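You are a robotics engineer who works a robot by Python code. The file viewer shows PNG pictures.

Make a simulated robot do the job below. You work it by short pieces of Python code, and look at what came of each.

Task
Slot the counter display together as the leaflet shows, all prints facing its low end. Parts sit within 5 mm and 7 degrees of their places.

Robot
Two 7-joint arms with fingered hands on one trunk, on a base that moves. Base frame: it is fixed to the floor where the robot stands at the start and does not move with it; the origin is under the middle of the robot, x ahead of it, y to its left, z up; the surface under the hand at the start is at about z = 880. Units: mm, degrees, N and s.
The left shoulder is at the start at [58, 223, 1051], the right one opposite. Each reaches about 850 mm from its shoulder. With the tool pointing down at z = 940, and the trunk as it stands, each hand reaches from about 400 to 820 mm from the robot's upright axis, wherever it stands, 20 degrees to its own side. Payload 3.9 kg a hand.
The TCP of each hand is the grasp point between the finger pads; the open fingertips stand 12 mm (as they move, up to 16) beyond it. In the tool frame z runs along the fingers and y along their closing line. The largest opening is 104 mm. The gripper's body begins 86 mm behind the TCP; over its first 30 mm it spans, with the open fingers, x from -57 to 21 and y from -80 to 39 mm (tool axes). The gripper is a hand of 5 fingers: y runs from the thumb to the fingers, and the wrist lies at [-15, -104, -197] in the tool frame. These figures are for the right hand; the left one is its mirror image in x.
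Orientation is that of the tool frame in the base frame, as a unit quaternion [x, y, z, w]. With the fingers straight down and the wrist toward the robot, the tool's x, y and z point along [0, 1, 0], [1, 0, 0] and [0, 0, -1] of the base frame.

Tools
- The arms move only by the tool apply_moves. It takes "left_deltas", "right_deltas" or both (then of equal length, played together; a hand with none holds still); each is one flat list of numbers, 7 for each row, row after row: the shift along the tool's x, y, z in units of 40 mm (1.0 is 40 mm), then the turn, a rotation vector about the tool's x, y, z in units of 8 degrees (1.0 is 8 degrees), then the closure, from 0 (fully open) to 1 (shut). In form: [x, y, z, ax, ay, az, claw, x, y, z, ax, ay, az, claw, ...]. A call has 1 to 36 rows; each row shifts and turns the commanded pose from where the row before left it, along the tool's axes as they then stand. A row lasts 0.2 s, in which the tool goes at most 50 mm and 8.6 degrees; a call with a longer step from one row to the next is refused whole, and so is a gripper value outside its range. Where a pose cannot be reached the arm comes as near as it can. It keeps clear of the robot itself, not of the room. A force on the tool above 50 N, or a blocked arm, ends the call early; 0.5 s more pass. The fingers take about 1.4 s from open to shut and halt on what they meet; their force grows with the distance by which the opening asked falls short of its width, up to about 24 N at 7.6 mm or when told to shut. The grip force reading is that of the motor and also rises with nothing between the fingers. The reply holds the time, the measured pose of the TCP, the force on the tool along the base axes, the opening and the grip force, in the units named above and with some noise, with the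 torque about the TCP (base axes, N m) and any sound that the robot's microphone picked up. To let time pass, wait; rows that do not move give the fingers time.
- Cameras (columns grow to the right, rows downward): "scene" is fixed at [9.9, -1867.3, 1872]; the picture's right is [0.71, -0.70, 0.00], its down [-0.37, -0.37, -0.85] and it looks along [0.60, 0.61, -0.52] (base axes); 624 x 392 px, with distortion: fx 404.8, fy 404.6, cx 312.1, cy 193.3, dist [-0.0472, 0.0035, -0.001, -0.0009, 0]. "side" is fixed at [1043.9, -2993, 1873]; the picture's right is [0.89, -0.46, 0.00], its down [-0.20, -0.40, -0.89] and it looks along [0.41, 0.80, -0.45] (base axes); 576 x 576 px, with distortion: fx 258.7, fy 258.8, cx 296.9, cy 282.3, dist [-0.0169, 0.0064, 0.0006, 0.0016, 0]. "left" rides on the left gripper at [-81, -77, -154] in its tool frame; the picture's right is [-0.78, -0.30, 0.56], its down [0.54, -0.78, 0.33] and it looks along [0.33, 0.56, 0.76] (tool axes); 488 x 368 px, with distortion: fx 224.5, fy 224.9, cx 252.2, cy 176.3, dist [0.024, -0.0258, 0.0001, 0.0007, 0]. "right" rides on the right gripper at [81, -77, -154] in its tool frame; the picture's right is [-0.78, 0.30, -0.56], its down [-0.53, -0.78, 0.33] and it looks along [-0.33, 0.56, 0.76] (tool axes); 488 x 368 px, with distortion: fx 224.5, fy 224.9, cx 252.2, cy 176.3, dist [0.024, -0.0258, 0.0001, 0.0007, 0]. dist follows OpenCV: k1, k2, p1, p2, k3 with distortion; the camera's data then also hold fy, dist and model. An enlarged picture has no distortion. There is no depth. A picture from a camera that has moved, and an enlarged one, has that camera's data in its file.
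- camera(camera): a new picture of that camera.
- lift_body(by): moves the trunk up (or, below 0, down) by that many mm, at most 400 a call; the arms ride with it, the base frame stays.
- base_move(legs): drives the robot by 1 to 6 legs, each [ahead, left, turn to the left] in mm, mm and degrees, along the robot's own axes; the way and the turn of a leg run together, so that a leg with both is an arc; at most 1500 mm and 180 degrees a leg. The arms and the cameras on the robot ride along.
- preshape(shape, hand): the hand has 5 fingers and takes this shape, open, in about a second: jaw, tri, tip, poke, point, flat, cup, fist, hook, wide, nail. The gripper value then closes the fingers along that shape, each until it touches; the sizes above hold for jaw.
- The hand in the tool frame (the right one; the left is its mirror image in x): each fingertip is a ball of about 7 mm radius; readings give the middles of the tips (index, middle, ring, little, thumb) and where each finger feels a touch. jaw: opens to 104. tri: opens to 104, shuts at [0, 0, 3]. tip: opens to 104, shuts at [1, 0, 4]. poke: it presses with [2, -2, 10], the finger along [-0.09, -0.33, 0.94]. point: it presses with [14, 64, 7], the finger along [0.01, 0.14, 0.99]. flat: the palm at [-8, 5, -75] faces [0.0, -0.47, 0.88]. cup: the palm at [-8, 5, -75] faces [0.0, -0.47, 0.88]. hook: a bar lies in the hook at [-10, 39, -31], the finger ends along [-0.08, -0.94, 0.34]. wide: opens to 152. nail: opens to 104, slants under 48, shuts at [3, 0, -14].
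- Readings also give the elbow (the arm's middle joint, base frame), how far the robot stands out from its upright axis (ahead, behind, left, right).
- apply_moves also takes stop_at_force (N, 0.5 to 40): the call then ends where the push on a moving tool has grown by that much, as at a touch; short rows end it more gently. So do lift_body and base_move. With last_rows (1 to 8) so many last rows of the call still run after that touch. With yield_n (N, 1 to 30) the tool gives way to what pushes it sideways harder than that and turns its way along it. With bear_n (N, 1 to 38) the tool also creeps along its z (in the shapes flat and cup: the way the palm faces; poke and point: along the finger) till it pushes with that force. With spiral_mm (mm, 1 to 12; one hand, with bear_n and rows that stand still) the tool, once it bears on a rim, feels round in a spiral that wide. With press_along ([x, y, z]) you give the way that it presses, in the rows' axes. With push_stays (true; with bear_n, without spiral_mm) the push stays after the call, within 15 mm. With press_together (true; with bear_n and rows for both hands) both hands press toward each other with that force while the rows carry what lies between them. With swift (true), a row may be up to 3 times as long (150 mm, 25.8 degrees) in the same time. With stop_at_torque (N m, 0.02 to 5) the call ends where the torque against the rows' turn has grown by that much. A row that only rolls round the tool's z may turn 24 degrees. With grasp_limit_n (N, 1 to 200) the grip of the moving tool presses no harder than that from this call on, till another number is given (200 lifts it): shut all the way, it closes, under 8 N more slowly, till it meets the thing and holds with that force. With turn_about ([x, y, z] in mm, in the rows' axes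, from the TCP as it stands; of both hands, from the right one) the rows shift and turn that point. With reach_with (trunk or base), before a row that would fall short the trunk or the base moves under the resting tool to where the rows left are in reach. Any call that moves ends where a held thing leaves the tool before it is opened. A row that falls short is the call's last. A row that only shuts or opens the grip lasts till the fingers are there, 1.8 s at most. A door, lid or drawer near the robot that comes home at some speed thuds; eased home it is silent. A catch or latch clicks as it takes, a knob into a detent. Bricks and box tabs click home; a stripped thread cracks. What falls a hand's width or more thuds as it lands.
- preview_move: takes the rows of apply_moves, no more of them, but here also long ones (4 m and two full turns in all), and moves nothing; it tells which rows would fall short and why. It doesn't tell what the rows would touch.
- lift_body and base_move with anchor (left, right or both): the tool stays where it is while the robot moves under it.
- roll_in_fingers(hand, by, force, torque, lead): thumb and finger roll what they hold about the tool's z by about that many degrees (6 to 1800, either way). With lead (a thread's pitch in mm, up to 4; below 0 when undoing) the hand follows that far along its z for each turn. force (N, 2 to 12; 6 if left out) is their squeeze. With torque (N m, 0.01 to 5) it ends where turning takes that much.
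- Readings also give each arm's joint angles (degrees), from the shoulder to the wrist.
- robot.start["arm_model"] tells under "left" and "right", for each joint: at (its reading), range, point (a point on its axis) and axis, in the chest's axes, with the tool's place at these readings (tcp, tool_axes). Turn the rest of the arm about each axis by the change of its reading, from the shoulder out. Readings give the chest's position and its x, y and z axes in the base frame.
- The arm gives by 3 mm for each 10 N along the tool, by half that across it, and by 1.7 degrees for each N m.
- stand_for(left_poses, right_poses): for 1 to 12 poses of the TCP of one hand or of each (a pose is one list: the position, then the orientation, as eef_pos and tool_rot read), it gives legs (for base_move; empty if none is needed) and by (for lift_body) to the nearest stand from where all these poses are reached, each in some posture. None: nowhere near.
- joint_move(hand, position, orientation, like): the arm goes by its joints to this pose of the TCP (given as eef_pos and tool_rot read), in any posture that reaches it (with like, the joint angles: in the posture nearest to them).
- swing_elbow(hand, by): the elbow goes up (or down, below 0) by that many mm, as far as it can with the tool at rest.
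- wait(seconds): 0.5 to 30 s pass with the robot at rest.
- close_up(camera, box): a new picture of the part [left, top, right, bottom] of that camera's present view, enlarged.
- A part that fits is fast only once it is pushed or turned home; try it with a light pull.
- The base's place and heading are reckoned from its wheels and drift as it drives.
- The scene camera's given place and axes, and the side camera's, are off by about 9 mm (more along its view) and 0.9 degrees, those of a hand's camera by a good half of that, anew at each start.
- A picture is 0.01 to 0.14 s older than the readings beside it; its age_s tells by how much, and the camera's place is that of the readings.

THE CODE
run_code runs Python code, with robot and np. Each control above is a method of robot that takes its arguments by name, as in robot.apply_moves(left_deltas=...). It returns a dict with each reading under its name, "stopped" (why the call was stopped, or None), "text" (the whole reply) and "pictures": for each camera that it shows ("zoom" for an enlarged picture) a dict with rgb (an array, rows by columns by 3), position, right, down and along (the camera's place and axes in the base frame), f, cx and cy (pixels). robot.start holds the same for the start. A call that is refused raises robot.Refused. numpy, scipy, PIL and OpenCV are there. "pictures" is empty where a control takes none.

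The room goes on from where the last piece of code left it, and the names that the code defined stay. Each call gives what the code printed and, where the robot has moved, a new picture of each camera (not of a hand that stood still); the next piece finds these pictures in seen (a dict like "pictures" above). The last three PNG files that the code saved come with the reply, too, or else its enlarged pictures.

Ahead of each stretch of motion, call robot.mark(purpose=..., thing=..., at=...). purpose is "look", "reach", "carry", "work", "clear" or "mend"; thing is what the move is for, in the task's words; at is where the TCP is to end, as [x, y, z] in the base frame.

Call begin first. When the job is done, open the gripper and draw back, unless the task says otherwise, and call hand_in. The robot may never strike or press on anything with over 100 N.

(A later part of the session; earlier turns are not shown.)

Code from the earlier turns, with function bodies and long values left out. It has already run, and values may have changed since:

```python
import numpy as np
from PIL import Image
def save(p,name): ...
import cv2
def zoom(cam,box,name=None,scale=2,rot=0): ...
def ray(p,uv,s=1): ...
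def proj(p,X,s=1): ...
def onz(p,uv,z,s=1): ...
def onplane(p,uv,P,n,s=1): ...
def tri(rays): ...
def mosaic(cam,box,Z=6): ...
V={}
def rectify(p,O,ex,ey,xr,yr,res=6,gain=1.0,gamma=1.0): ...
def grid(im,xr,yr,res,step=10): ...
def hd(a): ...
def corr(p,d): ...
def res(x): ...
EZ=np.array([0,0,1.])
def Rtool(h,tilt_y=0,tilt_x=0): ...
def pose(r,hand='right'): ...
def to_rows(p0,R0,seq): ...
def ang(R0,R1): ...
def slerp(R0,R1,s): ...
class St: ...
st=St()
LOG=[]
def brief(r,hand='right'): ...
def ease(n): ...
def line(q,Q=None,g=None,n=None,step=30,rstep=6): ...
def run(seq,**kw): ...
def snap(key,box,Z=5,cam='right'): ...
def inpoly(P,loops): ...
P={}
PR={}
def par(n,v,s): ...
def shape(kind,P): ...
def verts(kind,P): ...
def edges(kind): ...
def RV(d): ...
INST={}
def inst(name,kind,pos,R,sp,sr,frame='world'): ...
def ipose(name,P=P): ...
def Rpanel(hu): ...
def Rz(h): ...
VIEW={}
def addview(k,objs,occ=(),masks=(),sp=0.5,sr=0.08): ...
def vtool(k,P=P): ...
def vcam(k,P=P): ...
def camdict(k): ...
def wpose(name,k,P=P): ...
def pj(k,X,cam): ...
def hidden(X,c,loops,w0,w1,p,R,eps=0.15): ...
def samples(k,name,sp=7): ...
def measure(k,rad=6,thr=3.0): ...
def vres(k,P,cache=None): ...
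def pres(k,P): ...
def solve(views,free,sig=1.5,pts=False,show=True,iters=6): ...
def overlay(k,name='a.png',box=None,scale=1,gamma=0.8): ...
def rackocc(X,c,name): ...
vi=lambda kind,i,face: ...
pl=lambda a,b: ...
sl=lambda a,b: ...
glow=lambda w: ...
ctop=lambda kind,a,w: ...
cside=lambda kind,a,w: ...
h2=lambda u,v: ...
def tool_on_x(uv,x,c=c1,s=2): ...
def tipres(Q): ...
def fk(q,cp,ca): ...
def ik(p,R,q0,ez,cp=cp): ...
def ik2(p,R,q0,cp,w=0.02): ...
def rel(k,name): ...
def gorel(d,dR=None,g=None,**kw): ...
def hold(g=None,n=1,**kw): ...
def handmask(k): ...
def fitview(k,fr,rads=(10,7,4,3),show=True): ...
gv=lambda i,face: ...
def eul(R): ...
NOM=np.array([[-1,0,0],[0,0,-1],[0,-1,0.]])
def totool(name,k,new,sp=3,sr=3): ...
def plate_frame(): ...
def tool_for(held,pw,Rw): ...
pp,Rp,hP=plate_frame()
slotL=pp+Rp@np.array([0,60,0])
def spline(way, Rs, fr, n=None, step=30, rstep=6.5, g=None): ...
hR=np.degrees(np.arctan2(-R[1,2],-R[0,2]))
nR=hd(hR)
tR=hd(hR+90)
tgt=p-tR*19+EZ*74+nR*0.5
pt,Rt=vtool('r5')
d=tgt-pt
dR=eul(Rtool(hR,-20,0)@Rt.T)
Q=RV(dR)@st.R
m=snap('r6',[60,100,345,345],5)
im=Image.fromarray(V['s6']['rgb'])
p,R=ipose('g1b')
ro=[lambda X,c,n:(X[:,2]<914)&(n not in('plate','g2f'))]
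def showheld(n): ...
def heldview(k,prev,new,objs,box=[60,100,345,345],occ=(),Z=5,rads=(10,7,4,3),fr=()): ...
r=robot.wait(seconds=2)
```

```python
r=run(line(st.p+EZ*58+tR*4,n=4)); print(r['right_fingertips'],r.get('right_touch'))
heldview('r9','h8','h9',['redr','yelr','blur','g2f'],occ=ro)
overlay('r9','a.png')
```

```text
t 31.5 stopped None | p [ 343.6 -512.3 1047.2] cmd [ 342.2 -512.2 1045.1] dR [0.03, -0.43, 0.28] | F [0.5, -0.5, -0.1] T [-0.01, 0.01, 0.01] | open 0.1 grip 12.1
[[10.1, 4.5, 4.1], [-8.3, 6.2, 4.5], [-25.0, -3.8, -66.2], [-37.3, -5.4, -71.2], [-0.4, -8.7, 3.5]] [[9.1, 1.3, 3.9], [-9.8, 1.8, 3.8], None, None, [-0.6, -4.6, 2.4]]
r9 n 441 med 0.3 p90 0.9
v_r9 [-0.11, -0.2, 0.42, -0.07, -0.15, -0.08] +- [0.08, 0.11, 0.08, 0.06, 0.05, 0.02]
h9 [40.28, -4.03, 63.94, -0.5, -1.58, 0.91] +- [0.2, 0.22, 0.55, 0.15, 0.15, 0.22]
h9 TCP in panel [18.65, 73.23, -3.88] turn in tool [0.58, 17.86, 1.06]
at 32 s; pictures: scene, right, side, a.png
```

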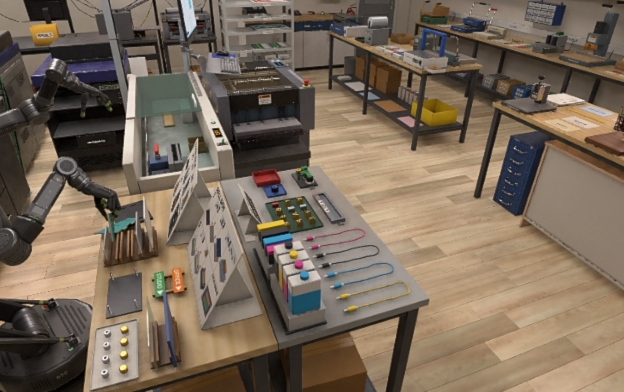

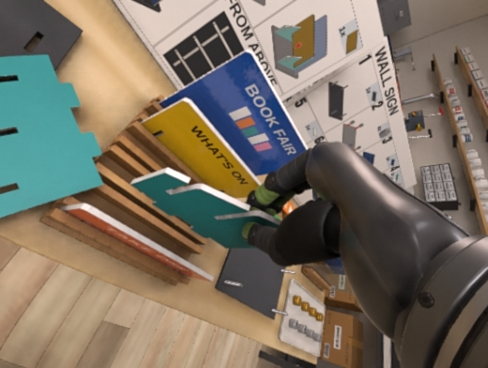

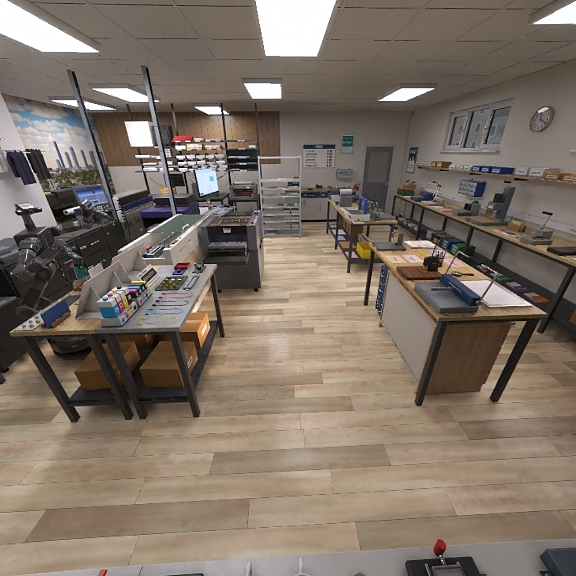

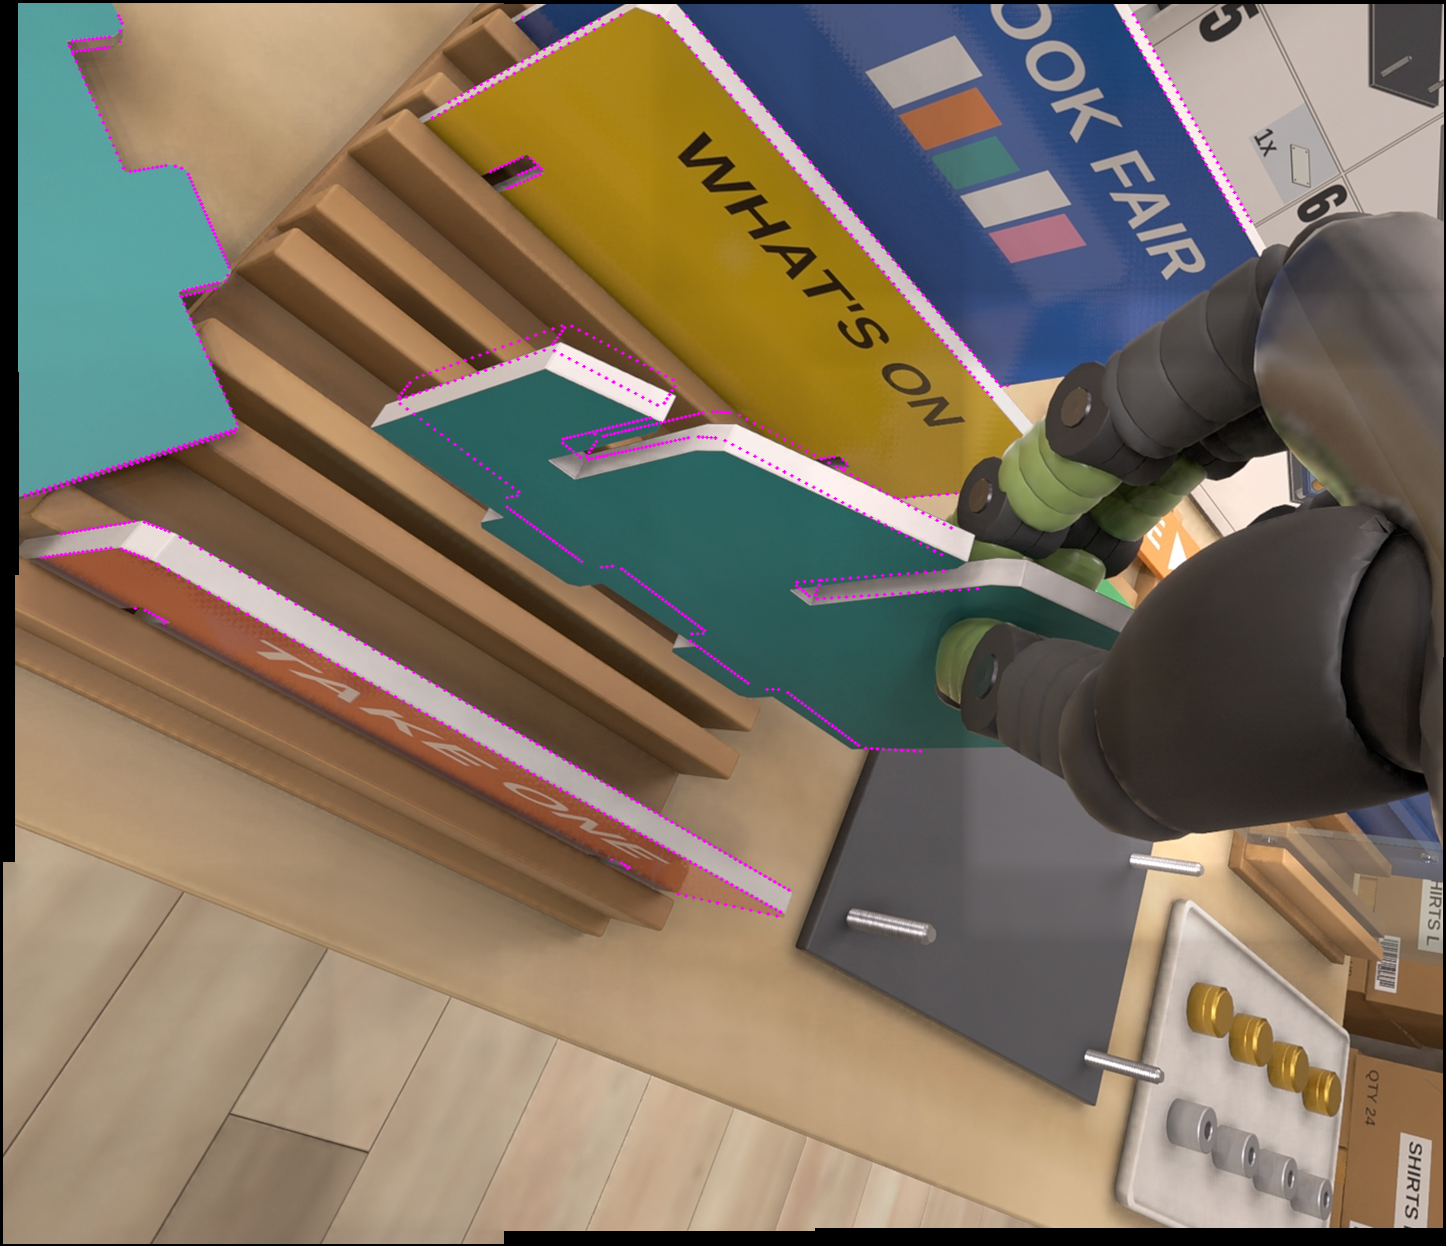

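```python
from scipy.optimize import minimize
def orient_maps(k,nb=8):
    m=V[k]
    if 'dt' in m: return m['dt']
    g=m['g']; gx=np.stack([cv2.Sobel(c,cv2.CV_32F,1,0,ksize=3)/8 for c in g]); gy=np.stack([cv2.Sobel(c,cv2.CV_32F,0,1,ksize=3)/8 for c in g])
    i=np.argmax(gx**2+gy**2,0)[None]; gx=np.take_along_axis(gx,i,0)[0]; gy=np.take_along_axis(gy,i,0)[0]
    e=cv2.Canny((gx*16).astype(np.int16),(gy*16).astype(np.int16),60,110,L2gradient=True)>0
    e&=m['blk']==0
    a=np.arctan2(gy,gx)%np.pi; dt=[]
    for b in range(nb*2):
        da=np.abs((a-b*np.pi/(nb*2)+np.pi/2)%np.pi-np.pi/2)
        dt.append(cv2.distanceTransform((~(e&(da<np.radians(11)))).astype(np.uint8),cv2.DIST_L2,3).astype(np.float32))
    m['dt']=np.stack(dt); return m['dt']
def coarse(k,name,pivot,rr=(8,8,5),tt=(2,2,2),n=4000,seed=0):
    # pivot and ranges in the frame of the instance's parent (tool or world)
    dt=orient_maps(k); I,J,T,U,d=samples(k,name,10); Vt=verts(INST[name][0],P); Xl=Vt[I]+(Vt[J]-Vt[I])*T[:,None]
    b=np.round((np.arctan2(d[:,0],-d[:,1])%np.pi)/np.pi*len(dt)).astype(int)%len(dt)
    p,R=ipose(name); cam=vcam(k); fp,fR=vtool(k) if INST[name][2]=='tool' else (np.zeros(3),np.eye(3)); pivot=np.array(pivot,float)
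    X0=Xl@R.T+p-pivot; h,w=dt.shape[1:]; sc=np.r_[tt,rr].astype(float)
    def cost(x,cap):
        X=(X0@RV(x[3:]).T+pivot+x[:3])@fR.T+fp; u=pj(k,X,cam)
        return np.minimum(dt[b,np.clip(u[:,1].round().astype(int),0,h-1),np.clip(u[:,0].round().astype(int),0,w-1)],cap).mean()
    rg=np.random.default_rng(seed); xs=rg.uniform(-1,1,(n,6))*sc; xs[0]=0
    cs=np.array([cost(x,18) for x in xs]); best=[]
    for x in xs[np.argsort(cs)[:6]]:
        for cap,s in((12,.15),(6,.06),(4,.03)):
            c=cost(x,cap)
            for _ in range(150):
                y=x+rg.normal(size=6)*sc*s*(rg.random(6)<.6); cy=cost(y,cap)
                if cy<c: x,c=y,cy
        best.append((c,x))
    c,x=min(best,key=lambda a:a[0]); Rn=RV(x[3:])@R; pn=RV(x[3:])@(p-pivot)+pivot+x[:3]
    sp=PR[name][1].copy(); inst(name,INST[name][0],pn,Rn,sp[:3],sp[3:],INST[name][2]); print('coarse',name,round(c,2),x.round(1))
def heldview(k,prev,new,objs,box=[60,100,345,345],occ=(),Z=5,rads=(6,4,3),fr=(),take=True,rr=(7,5,4)):
    if take: snap(k,box,Z)
    p,R=ipose(prev); inst(new,INST[prev][0],p,R,4,4,'tool')
    addview(k,[new]+list(objs),occ,[handmask(k)],sp=1.5,sr=0.15)
    coarse(k,new,[0,-2,3],rr)
    VIEW[k]['objs']=list(objs); VIEW[k]['occ']=list(occ)+[new]
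    if objs: fitview(k,['v_'+k],(14,9,5),show=False)
    VIEW[k]['objs']=[new]+list(objs); VIEW[k]['occ']=list(occ)
    fitview(k,['v_'+k,new]+list(fr),rads); showheld(new)
heldview('r9','h8','h9',['redr','yelr','blur','g2f'],occ=ro,take=False)
overlay('r9','a.png',[300,280,1200,800])
```

```text
coarse h9 0.31 [-0.  -0.3 -0.5  3.6  0.7 -2.6]
r9 n 610 med 0.22 p90 0.52
v_r9 [-0.12, -0.2, 0.41, -0.07, -0.15, -0.07] +- [0.08, 0.11, 0.08, 0.06, 0.05, 0.02]
h9 [41.58, -8.28, 63.25, -0.09, 0.02, -0.15] +- [0.08, 0.09, 0.25, 0.05, 0.06, 0.09]
h9 TCP in panel [18.02, 73.94, -2.34] turn in tool [3.87, 19.67, -2.4]
at 32 s; pictures: a.png
```

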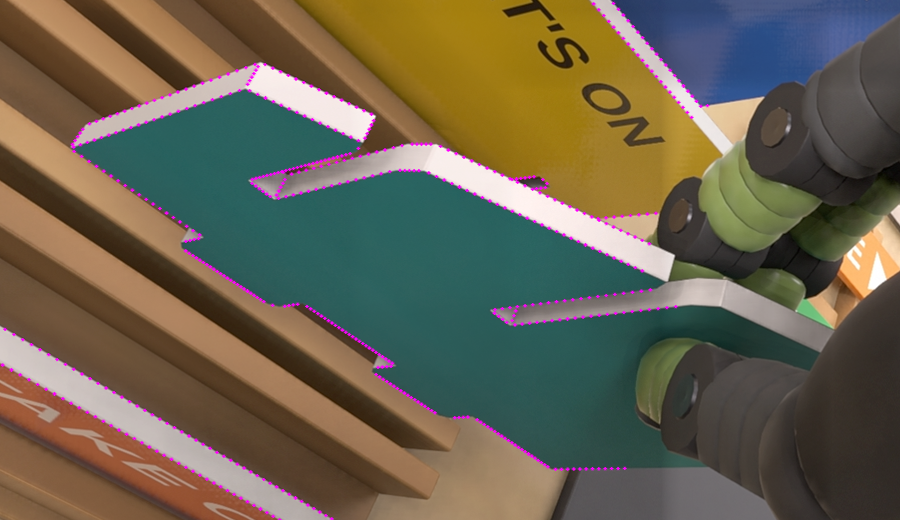

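```python
r=robot.wait(seconds=1); st.last=r; LOG.append(r); brief(r); print(r['right_fingertips'],r.get('right_touch'),r.get('right_mean force'))
heldview('r10','h9','h10',['redr','yelr','blur','g2f'],occ=ro)
overlay('r10','a.png',[300,280,1200,800])
```

```text
t 32.5 stopped None | p [ 343.6 -512.3 1046.8] cmd [ 342.2 -512.2 1045.1] dR [0.03, -0.43, 0.28] | F [-0.9, -0.1, -1.7] T [-0.01, -0.01, -0.02] | open 0.1 grip 11.9
[[10.1, 4.5, 4.1], [-8.3, 6.2, 4.5], [-25.0, -3.8, -66.2], [-37.3, -5.4, -71.2], [-0.4, -8.7, 3.5]] [[9.4, 1.1, 4.2], [-9.8, 2.6, 4.4], None, None, [0.8, -4.2, 3.0]] [-0.04, -0.11, -0.28]
coarse h10 0.23 [ 0.   0.   0.3 -0.2  0.1  0.2]
r10 n 606 med 0.21 p90 0.51
v_r10 [-0.09, -0.28, 0.18, -0.06, -0.14, -0.07] +- [0.08, 0.12, 0.08, 0.06, 0.05, 0.02]
h10 [41.68, -7.96, 63.36, 0.03, 0.03, 0.06] +- [0.08, 0.09, 0.25, 0.05, 0.06, 0.09]
h10 TCP in panel [18.06, 74.05, -2.42] turn in tool [3.59, 19.67, -2.26]
at 33 s; pictures: scene, side, a.png
```

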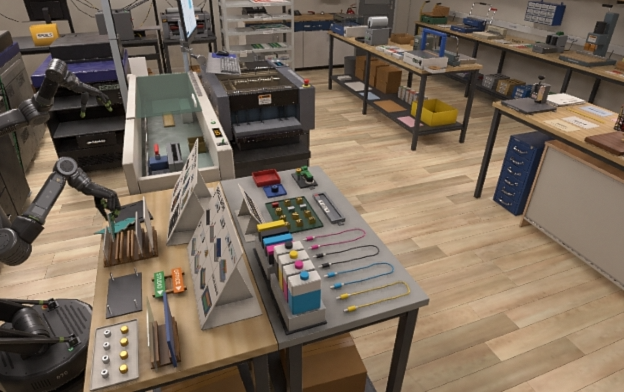

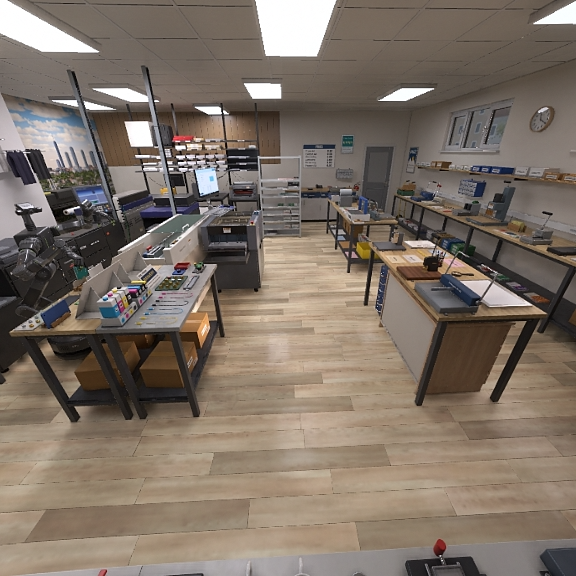

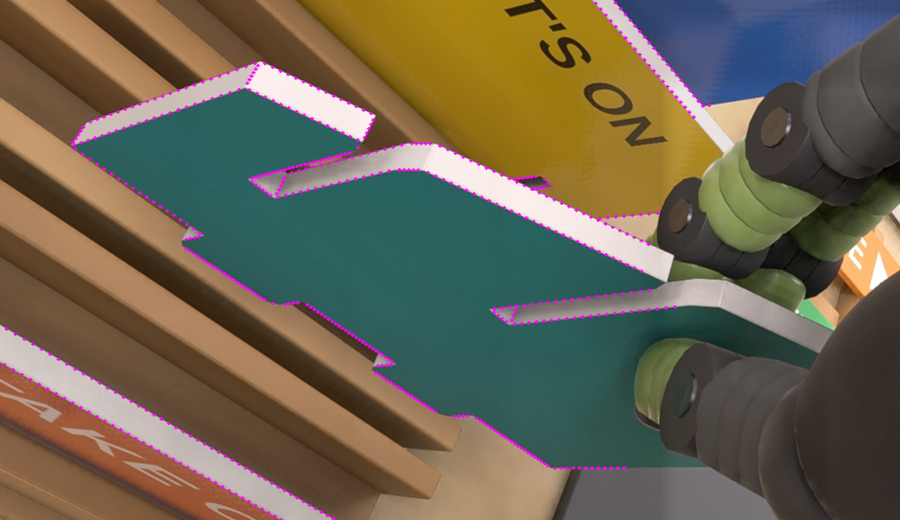

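```python
pp,Rp,hP=plate_frame(); sy=P['plate_d'][6]
slotL=pp+Rp@np.array([0,sy,0]); slotR=pp+Rp@np.array([0,-sy,0])
pL,RL=tool_for('h10',slotL,Rpanel(hP)); print(pL,hP)
hov=pL+EZ*24
way=[st.p,st.p+tR*70+EZ*4,st.p+tR*150+nR*8+EZ*2,hov+EZ*28-hd(hP+90)*48-hd(hP)*16,hov+EZ*8-hd(hP+90)*6,hov]
seq=spline(way,[st.R,st.R,RL,RL],[0,0.14,0.95,1],step=26,rstep=6.5)
for q,Q,g in seq: print(q,round(np.degrees(np.arctan2(Q[1,1],Q[0,1]))))
pv=robot.preview_move(right_deltas=to_rows(st.p,st.R,seq)); print(pv['text'])
assert pv.get('every row is in reach') is not None or 'every row' in pv['text']
r=run(seq); print(r['right_joint angles'],r['right_fingertips'],r.get('right_touch'))
heldview('r11','h10','h11',['plate','g2f'],box=[0,90,345,368],Z=6)
overlay('r11','a.png')
```

```text
[ 511.8 -230.7  965.7] -10.682792722769225
[ 346.8 -501.4 1046.2] -25
[ 355.8 -481.1 1047.9] -25
[ 364.8 -462.4 1048.9] -22
[ 371.4 -449.4 1049.1] -17
[ 378.3 -436.5 1049. ] -12
[ 385.5 -423.8 1048.8] -6
[ 392.9 -411.1 1048.5] -1
[ 400.6 -398.6 1048. ] 5
[ 408.4 -386.3 1047.4] 10
[ 416.2 -374.1 1046.7] 16
[ 424.4 -362.1 1045.3] 21
[ 432.8 -350.3 1043.1] 26
[ 441.3 -338.7 1040.3] 32
[ 449.8 -327.2 1036.9] 37
[ 458.3 -315.7 1033.1] 43
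[ 466.7 -304.3 1029. ] 48
[ 474.9 -292.9 1024.6] 54
[ 482.8 -281.5 1020.2] 59
[ 490.6 -269.9 1015.7] 64
[ 498.9 -258.2 1010.9] 70
[ 506.4 -246.6 1004.9] 75
[ 510.8 -236.   997.1] 78
[ 511.8 -230.7  989.7] 78
every row is in reach
right fingertips at the last pose, as now bent (base frame): [[505.0, -222.0, 983.0], [522.0, -224.0, 990.0], [511.0, -238.0, 1060.0], [520.0, -242.0, 1069.0], [511.0, -238.0, 987.0]]
t 37.6 stopped None | p [ 511.8 -231.2  989.6] cmd [ 511.8 -230.7  989.7] dR [0.03, -0.26, 0.25] | F [0.1, 0.7, 0.2] T [-0.02, -0.02, 0.02] | open 0.1 grip 11.5
[43.7, 46.8, -27.7, 100.6, 79.7, -74.6, -52.5] [[8.3, 6.1, 5.3], [-8.0, 6.2, 4.0], [-25.0, -3.8, -66.2], [-37.3, -5.4, -71.2], [-0.4, -8.7, 3.5]] [[8.1, 0.9, 4.0], [-9.1, 1.8, 4.7], None, None, [1.1, -3.9, 3.0]]
coarse h11 0.28 [-0.1 -0.   0.2  0.3 -0.9  1.1]
r11 n 667 med 0.39 p90 1.71
v_r11 [-0.79, 1.04, 0.87, -0.18, 0.08, 0.08] +- [0.07, 0.08, 0.08, 0.05, 0.05, 0.02]
h11 [40.79, -7.55, 64.04, -0.04, 0.02, 0.02] +- [0.06, 0.07, 0.19, 0.04, 0.05, 0.07]
h11 TCP in panel [17.98, 74.11, -2.43] turn in tool [3.72, 18.82, -1.14]
at 38 s; pictures: scene, right, side
```

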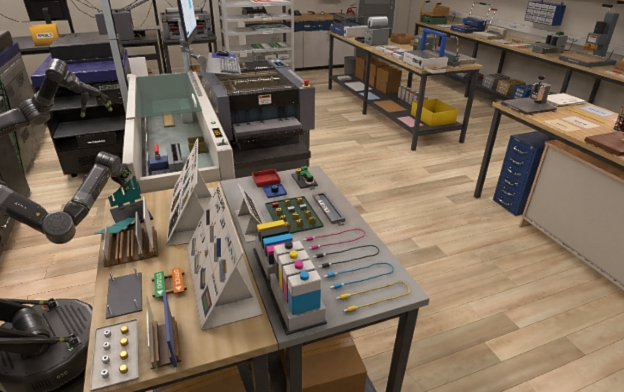

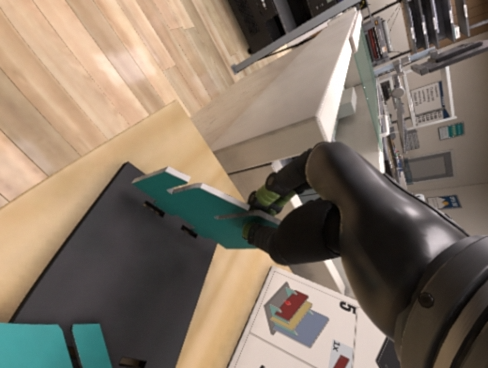

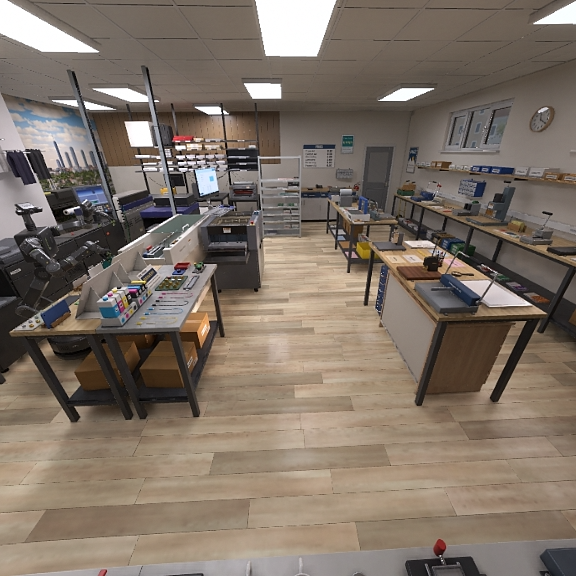

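```python
overlay('r11','c.png')
def err(k,held,pw,Rw):
    p,R=wpose(held,k); return Rw.T@(p-pw),eul(Rw.T@R)
print(err('r11','h11',slotL,Rpanel(hP)))
```

```text
(array([-0.4, 24.2, -0.1]), array([-0.1, -1. ,  1. ]))
at 38 s; pictures: none, as the robot has not moved
```

View /workdir/runs/start0/c.png

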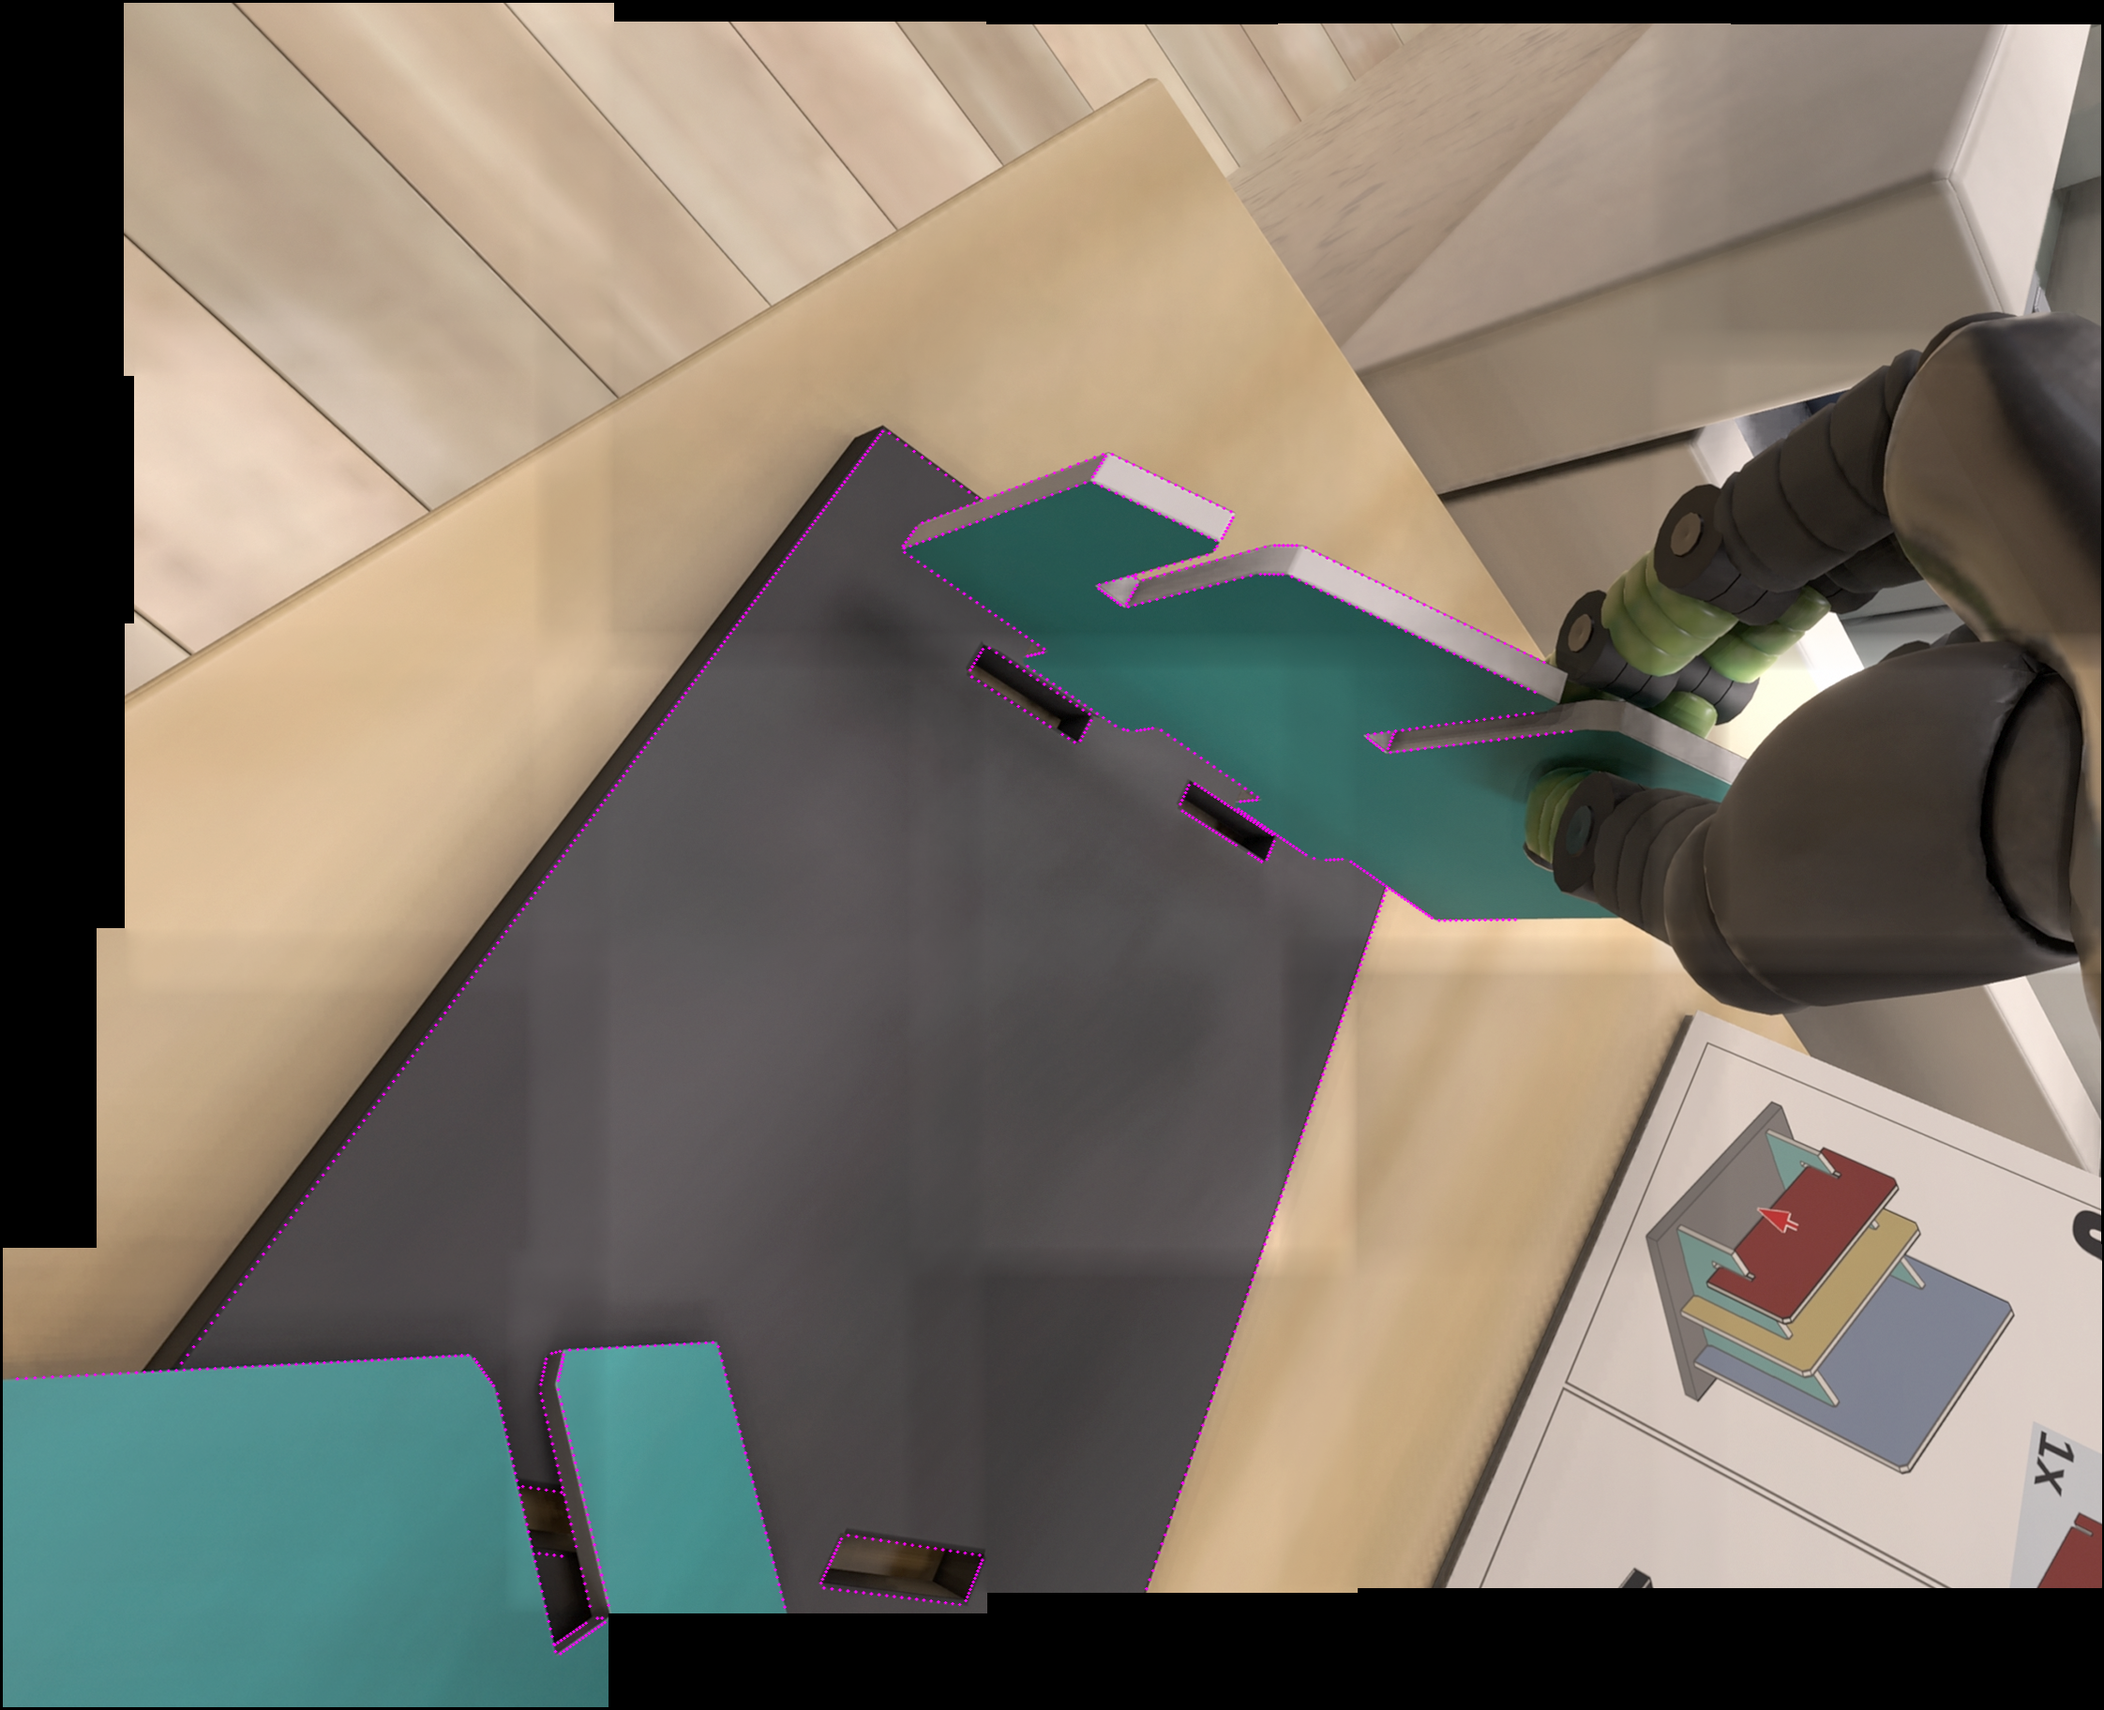

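```python
def servo(k,held,pw,Rw,n=2,grot=1.0,**kw):
    # move so that the held part goes from its seen pose to (pw,Rw); applied as a change of the commanded pose
    p,R=wpose(held,k); pt,Rt=vtool(k); dR=RV(eul(Rw@R.T)*grot)
    ptn=pw+dR@(pt-p); print('servo d',(ptn-pt).round(2).tolist(),'dR',eul(dR).tolist())
    return run(line(st.p+ptn-pt,dR@st.R,n=n),**kw)
VIEW['r11']['objs']=['h11','plate']; VIEW['r11']['occ']=['g2f']
fitview('r11',['v_r11','h11'],(5,4,3)); print(err('r11','h11',slotL,Rpanel(hP)))
r=servo('r11','h11',slotL+EZ*12.6,Rpanel(hP),n=3)
heldview('r12','h11','h12',['plate'],occ=['g2f'],box=[0,140,300,368],Z=6,rr=(4,3,3))
print(err('r12','h12',slotL,Rpanel(hP)))
def boxof(k,X,m=60):
    u=pj(k,np.array(X),vcam(k)); h,w=V[k]['rgb'].shape[:2]
    return [int(max(0,u[:,0].min()-m)),int(max(0,u[:,1].min()-m)),int(min(w,u[:,0].max()+m)),int(min(h,u[:,1].max()+m))]
b=boxof('r12',[slotL+hd(hP)*45,slotL-hd(hP)*45],70)
overlay('r12','a.png',b,2.5,0.6)
def crop(k,name,b,s=2.5,gamma=0.6):
    im=(255*(V[k]['rgb'][b[1]:b[3],b[0]:b[2]]/255.)**gamma).astype(np.uint8); Image.fromarray(cv2.resize(im,None,fx=s,fy=s,interpolation=cv2.INTER_CUBIC)).save(name)
crop('r12','b.png',b)
```

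```text
r11 n 524 med 0.21 p90 1.35
v_r11 [-1.05, 0.77, 0.86, -0.07, -0.11, 0.02] +- [0.09, 0.16, 0.13, 0.08, 0.06, 0.03]
h11 [40.79, -7.55, 64.04, -0.04, 0.02, 0.02] +- [0.06, 0.07, 0.19, 0.04, 0.05, 0.07]
(array([-0.4, 24.1, -0. ]), array([ 0. , -1. ,  1.2]))
servo d [1.95, -0.05, -11.89] dR [0.2, 1.18, 1.02]
t 38.6 stopped None | p [ 514.1 -230.   977.7] cmd [ 513.7 -230.8  977.8] dR [-0.21, -0.49, 0.07] | F [-0.1, 0.1, -0.5] T [-0.01, 0.03, -0.01] | open 0.1 grip 12.6
coarse h12 0.36 [ 0.  -0.1 -0.   0.4  0.5 -1.3]
r12 n 489 med 0.23 p90 0.7
v_r12 [-0.82, 0.17, 1.38, 0.01, 0.14, -0.06] +- [0.08, 0.14, 0.12, 0.08, 0.06, 0.03]
h12 [41.21, -9.03, 63.52, -0.05, 0.05, 0.01] +- [0.06, 0.07, 0.19, 0.04, 0.05, 0.07]
h12 TCP in panel [18.11, 74.03, -2.49] turn in tool [4.36, 19.25, -2.39]
(array([ 0. , 14.2,  0.4]), array([-1. ,  1.1, -0.5]))
at 39 s; pictures: scene, right, side, a.png, b.png
```

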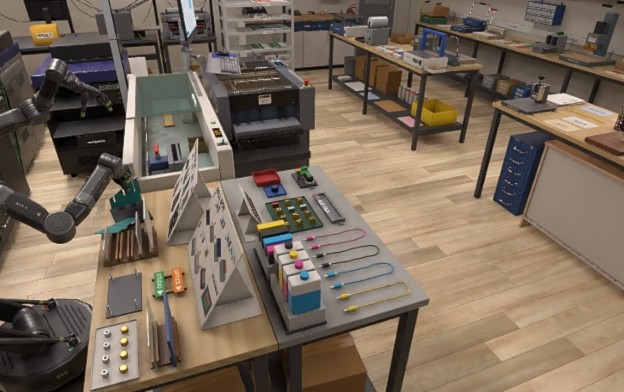

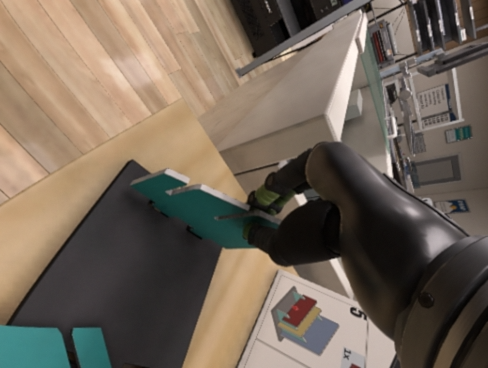

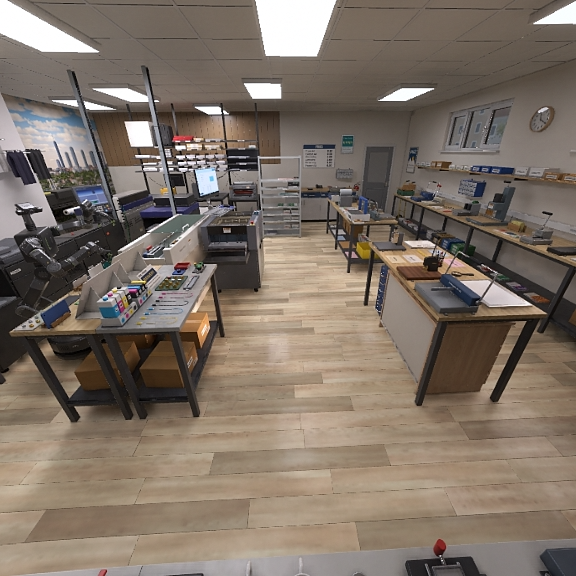

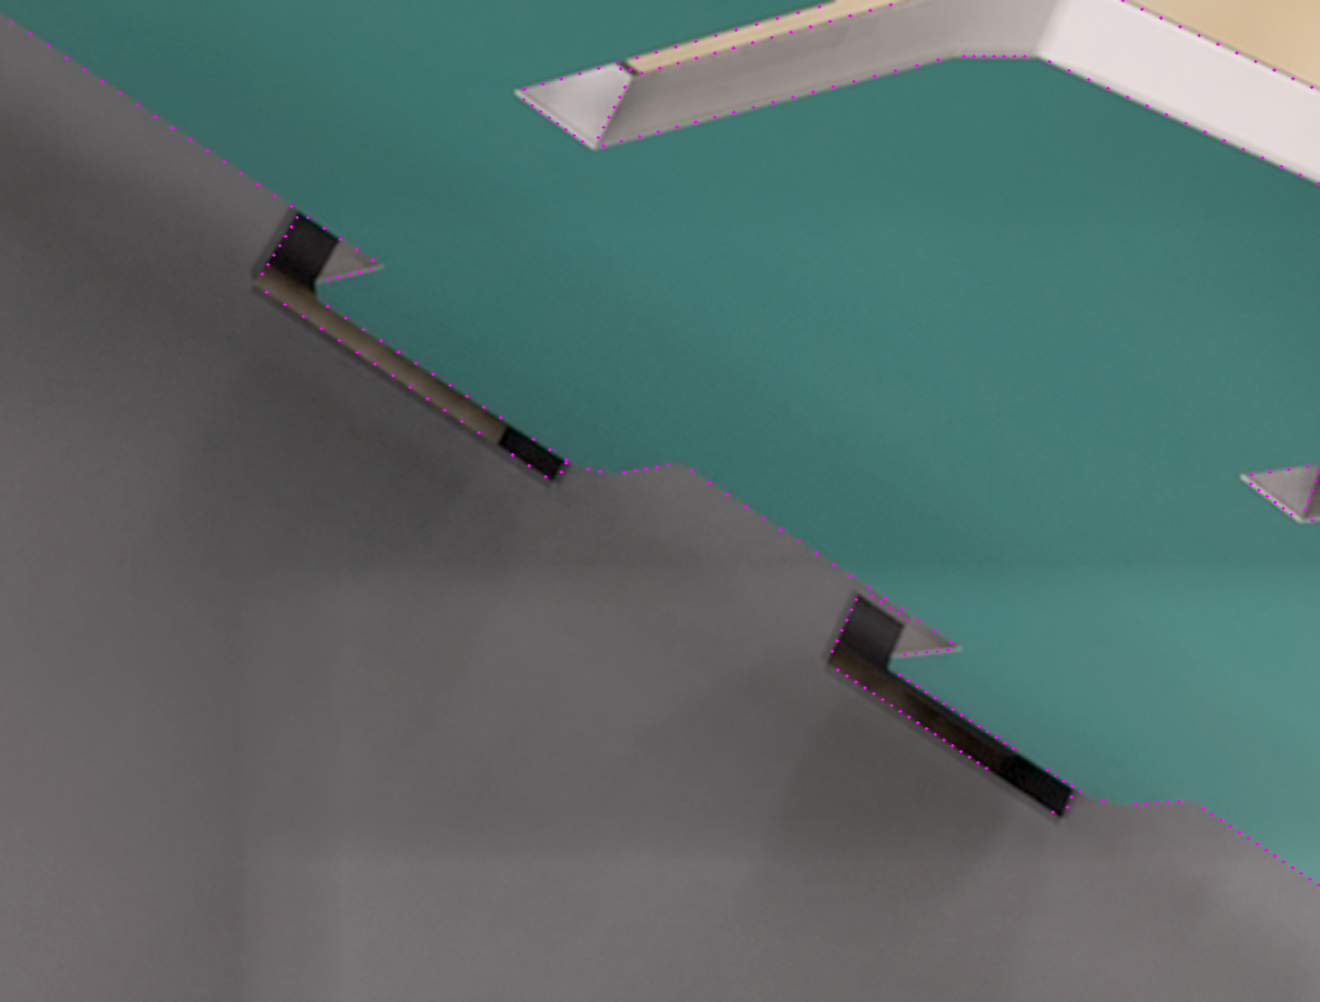

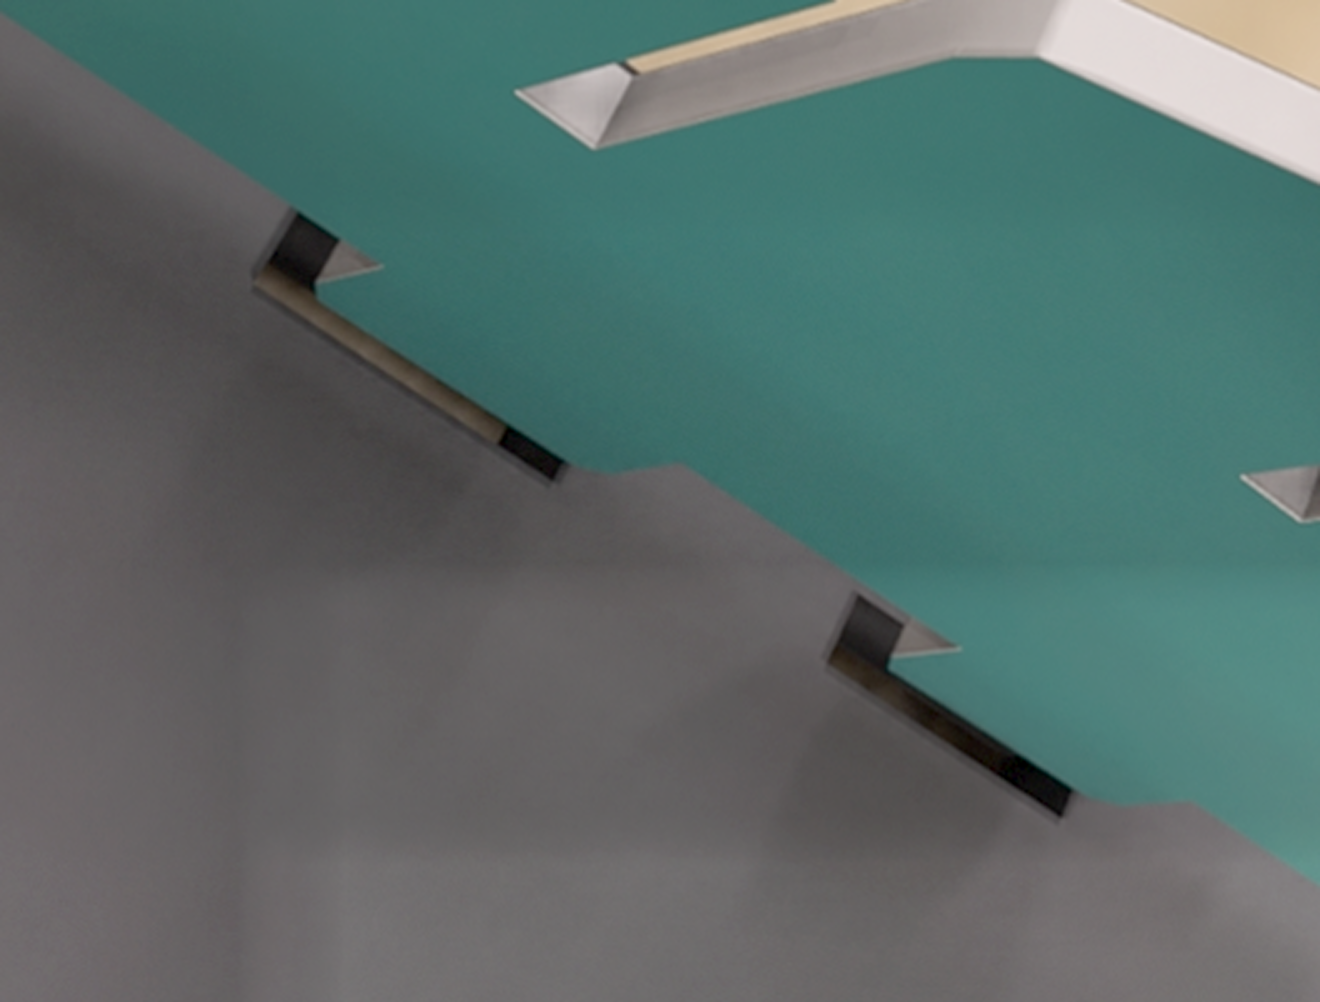

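```python
def insert(k,held,pw,Rw,hs,grot=0.6,stop=3,off=(0,0,0),**kw):
    # correct the seen error in the first row, then go down through the heights hs (of the part's origin over its seat)
    p,R=wpose(held,k); pt,Rt=vtool(k); dR=RV(eul(Rw@R.T)*grot); seq=[]
    for h in hs:
        ptn=pw+Rw@np.array(off,float)+EZ*h+dR@(pt-p); seq.append((st.p+ptn-pt,dR@st.R,st.g))
    print('first step',(seq[0][0]-st.p).round(2).tolist(),eul(dR).tolist())
    p0,R0=st.p.copy(),st.R.copy(); m0=pose(st.last)
    r=run(seq,stop_at_force=stop,**kw)
    if r['stopped']:
        st.p,st.R=pose(r); print(r['text'])
    return r
robot.mark(purpose='work',thing='green side panel into the left slots',at=pL.tolist())
r=insert('r12','h12',slotL,Rpanel(hP),[12,10,8,6,4,2,0,-0.7]); print(r['right_fingertips'],r.get('right_touch'))
heldview('r13','h12','h13',['plate'],occ=['g2f'],box=[0,140,300,368],Z=6,rr=(4,3,3))
print(err('r13','h13',slotL,Rpanel(hP)))
b=boxof('r13',[slotL+hd(hP)*65,slotL-hd(hP)*65],70)
overlay('r13','a.png',b,2,0.6)
```

```text
first step [-0.47, -0.51, -2.07] [0.51, -0.38, -0.64]
t 40.0 stopped stopped in row 5 (right hand): the force on the tool changed by as much as was asked; the commanded pose now lies on the row's line, as far along as the tool got | p [ 514.5 -230.3  973.9] cmd [ 513.3 -231.3  963. ] dR [-0.06, 0.04, 0.35] | F [0.2, 0.3, 1.5] T [0.0, 0.0, 0.04] | open 0.1 grip 11.8
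clock: 40.0
left_eef_pos: [538.1, -3.2, 1265.9]
left_tool_rot: [0.707, 0.708, -0.001, 0.002]
left_wrist_force: [-0.4, -0.8, 0.4]
left_torque: [0.01, -0.04, -0.03]
left_opening: 103.3
left_grasp_force: 0.1
left_shape: jaw
left_fingertips: [[-5.3, 57.9, 2.8], [11.1, 58.6, 4.3], [28.2, 59.9, -0.3], [42.6, 57.5, -18.9], [-0.2, -59.1, 2.0]]
left_joint angles: [97.4, 1.6, -46.8, 72.8, 44.2, -113.5, 49.0]
left_elbow: [339.0, 218.5, 1258.7]
right_eef_pos: [514.5, -230.3, 973.9]
right_tool_rot: [0.106, 0.98, 0.021, 0.165]
right_wrist_force: [0.2, 0.3, 1.5]
right_torque: [0.0, 0.0, 0.04]
right_opening: 0.1
right_grasp_force: 11.8
right_shape: tri
right_fingertips: [[8.4, 5.1, 4.2], [-8.3, 6.4, 4.3], [-25.0, -3.8, -66.2], [-37.3, -5.4, -71.2], [-0.4, -8.7, 3.5]]
right_touch: [[8.6, 1.4, 3.1], [-8.6, 1.9, 4.3], -, -, [-0.1, -3.8, 2.6]]
right_joint angles: [42.7, 45.9, -28.2, 98.4, 80.3, -73.8, -54.4]
right_elbow: [181.3, -451.9, 1047.5]
right joints allow a turn about the tool's z of: [170.0, -150.0]
trunk travel left (down, up): [-324.0, 68.0]
robot x, y, heading: [-1.8, 0.8, -0.1]
stands out: [614.0, 352.0, 291.0, 533.0]
chest position: [-23.3, -1.6, 1208.9]
chest axes: [[0.9998, 0.0, -0.0197], [0.0, 1.0, 0.0015], [0.0197, -0.0015, 0.9998]]
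stopped in row 5 (right hand): the force on the tool changed by as much as was asked; the commanded pose now lies on the row's line, as far along as the tool got
[[8.4, 5.1, 4.2], [-8.3, 6.4, 4.3], [-25.0, -3.8, -66.2], [-37.3, -5.4, -71.2], [-0.4, -8.7, 3.5]] [[8.6, 1.4, 3.1], [-8.6, 1.9, 4.3], None, None, [-0.1, -3.8, 2.6]]
coarse h13 0.41 [-0.2  0.1  0.2 -0.1 -0.1 -0.4]
r13 n 465 med 0.22 p90 0.66
v_r13 [0.55, 0.22, 1.09, 0.03, 0.03, 0.04] +- [0.08, 0.14, 0.12, 0.09, 0.06, 0.03]
h13 [40.93, -9.3, 63.39, -0.01, 0.02, 0.06] +- [0.06, 0.07, 0.19, 0.04, 0.05, 0.07]
h13 TCP in panel [18.1, 73.8, -2.52] turn in tool [4.39, 19.12, -2.85]
(array([-0.6,  9.9, -0.2]), array([-0.3,  1.1, -0.4]))
at 40 s; pictures: scene, right, side, a.png
```

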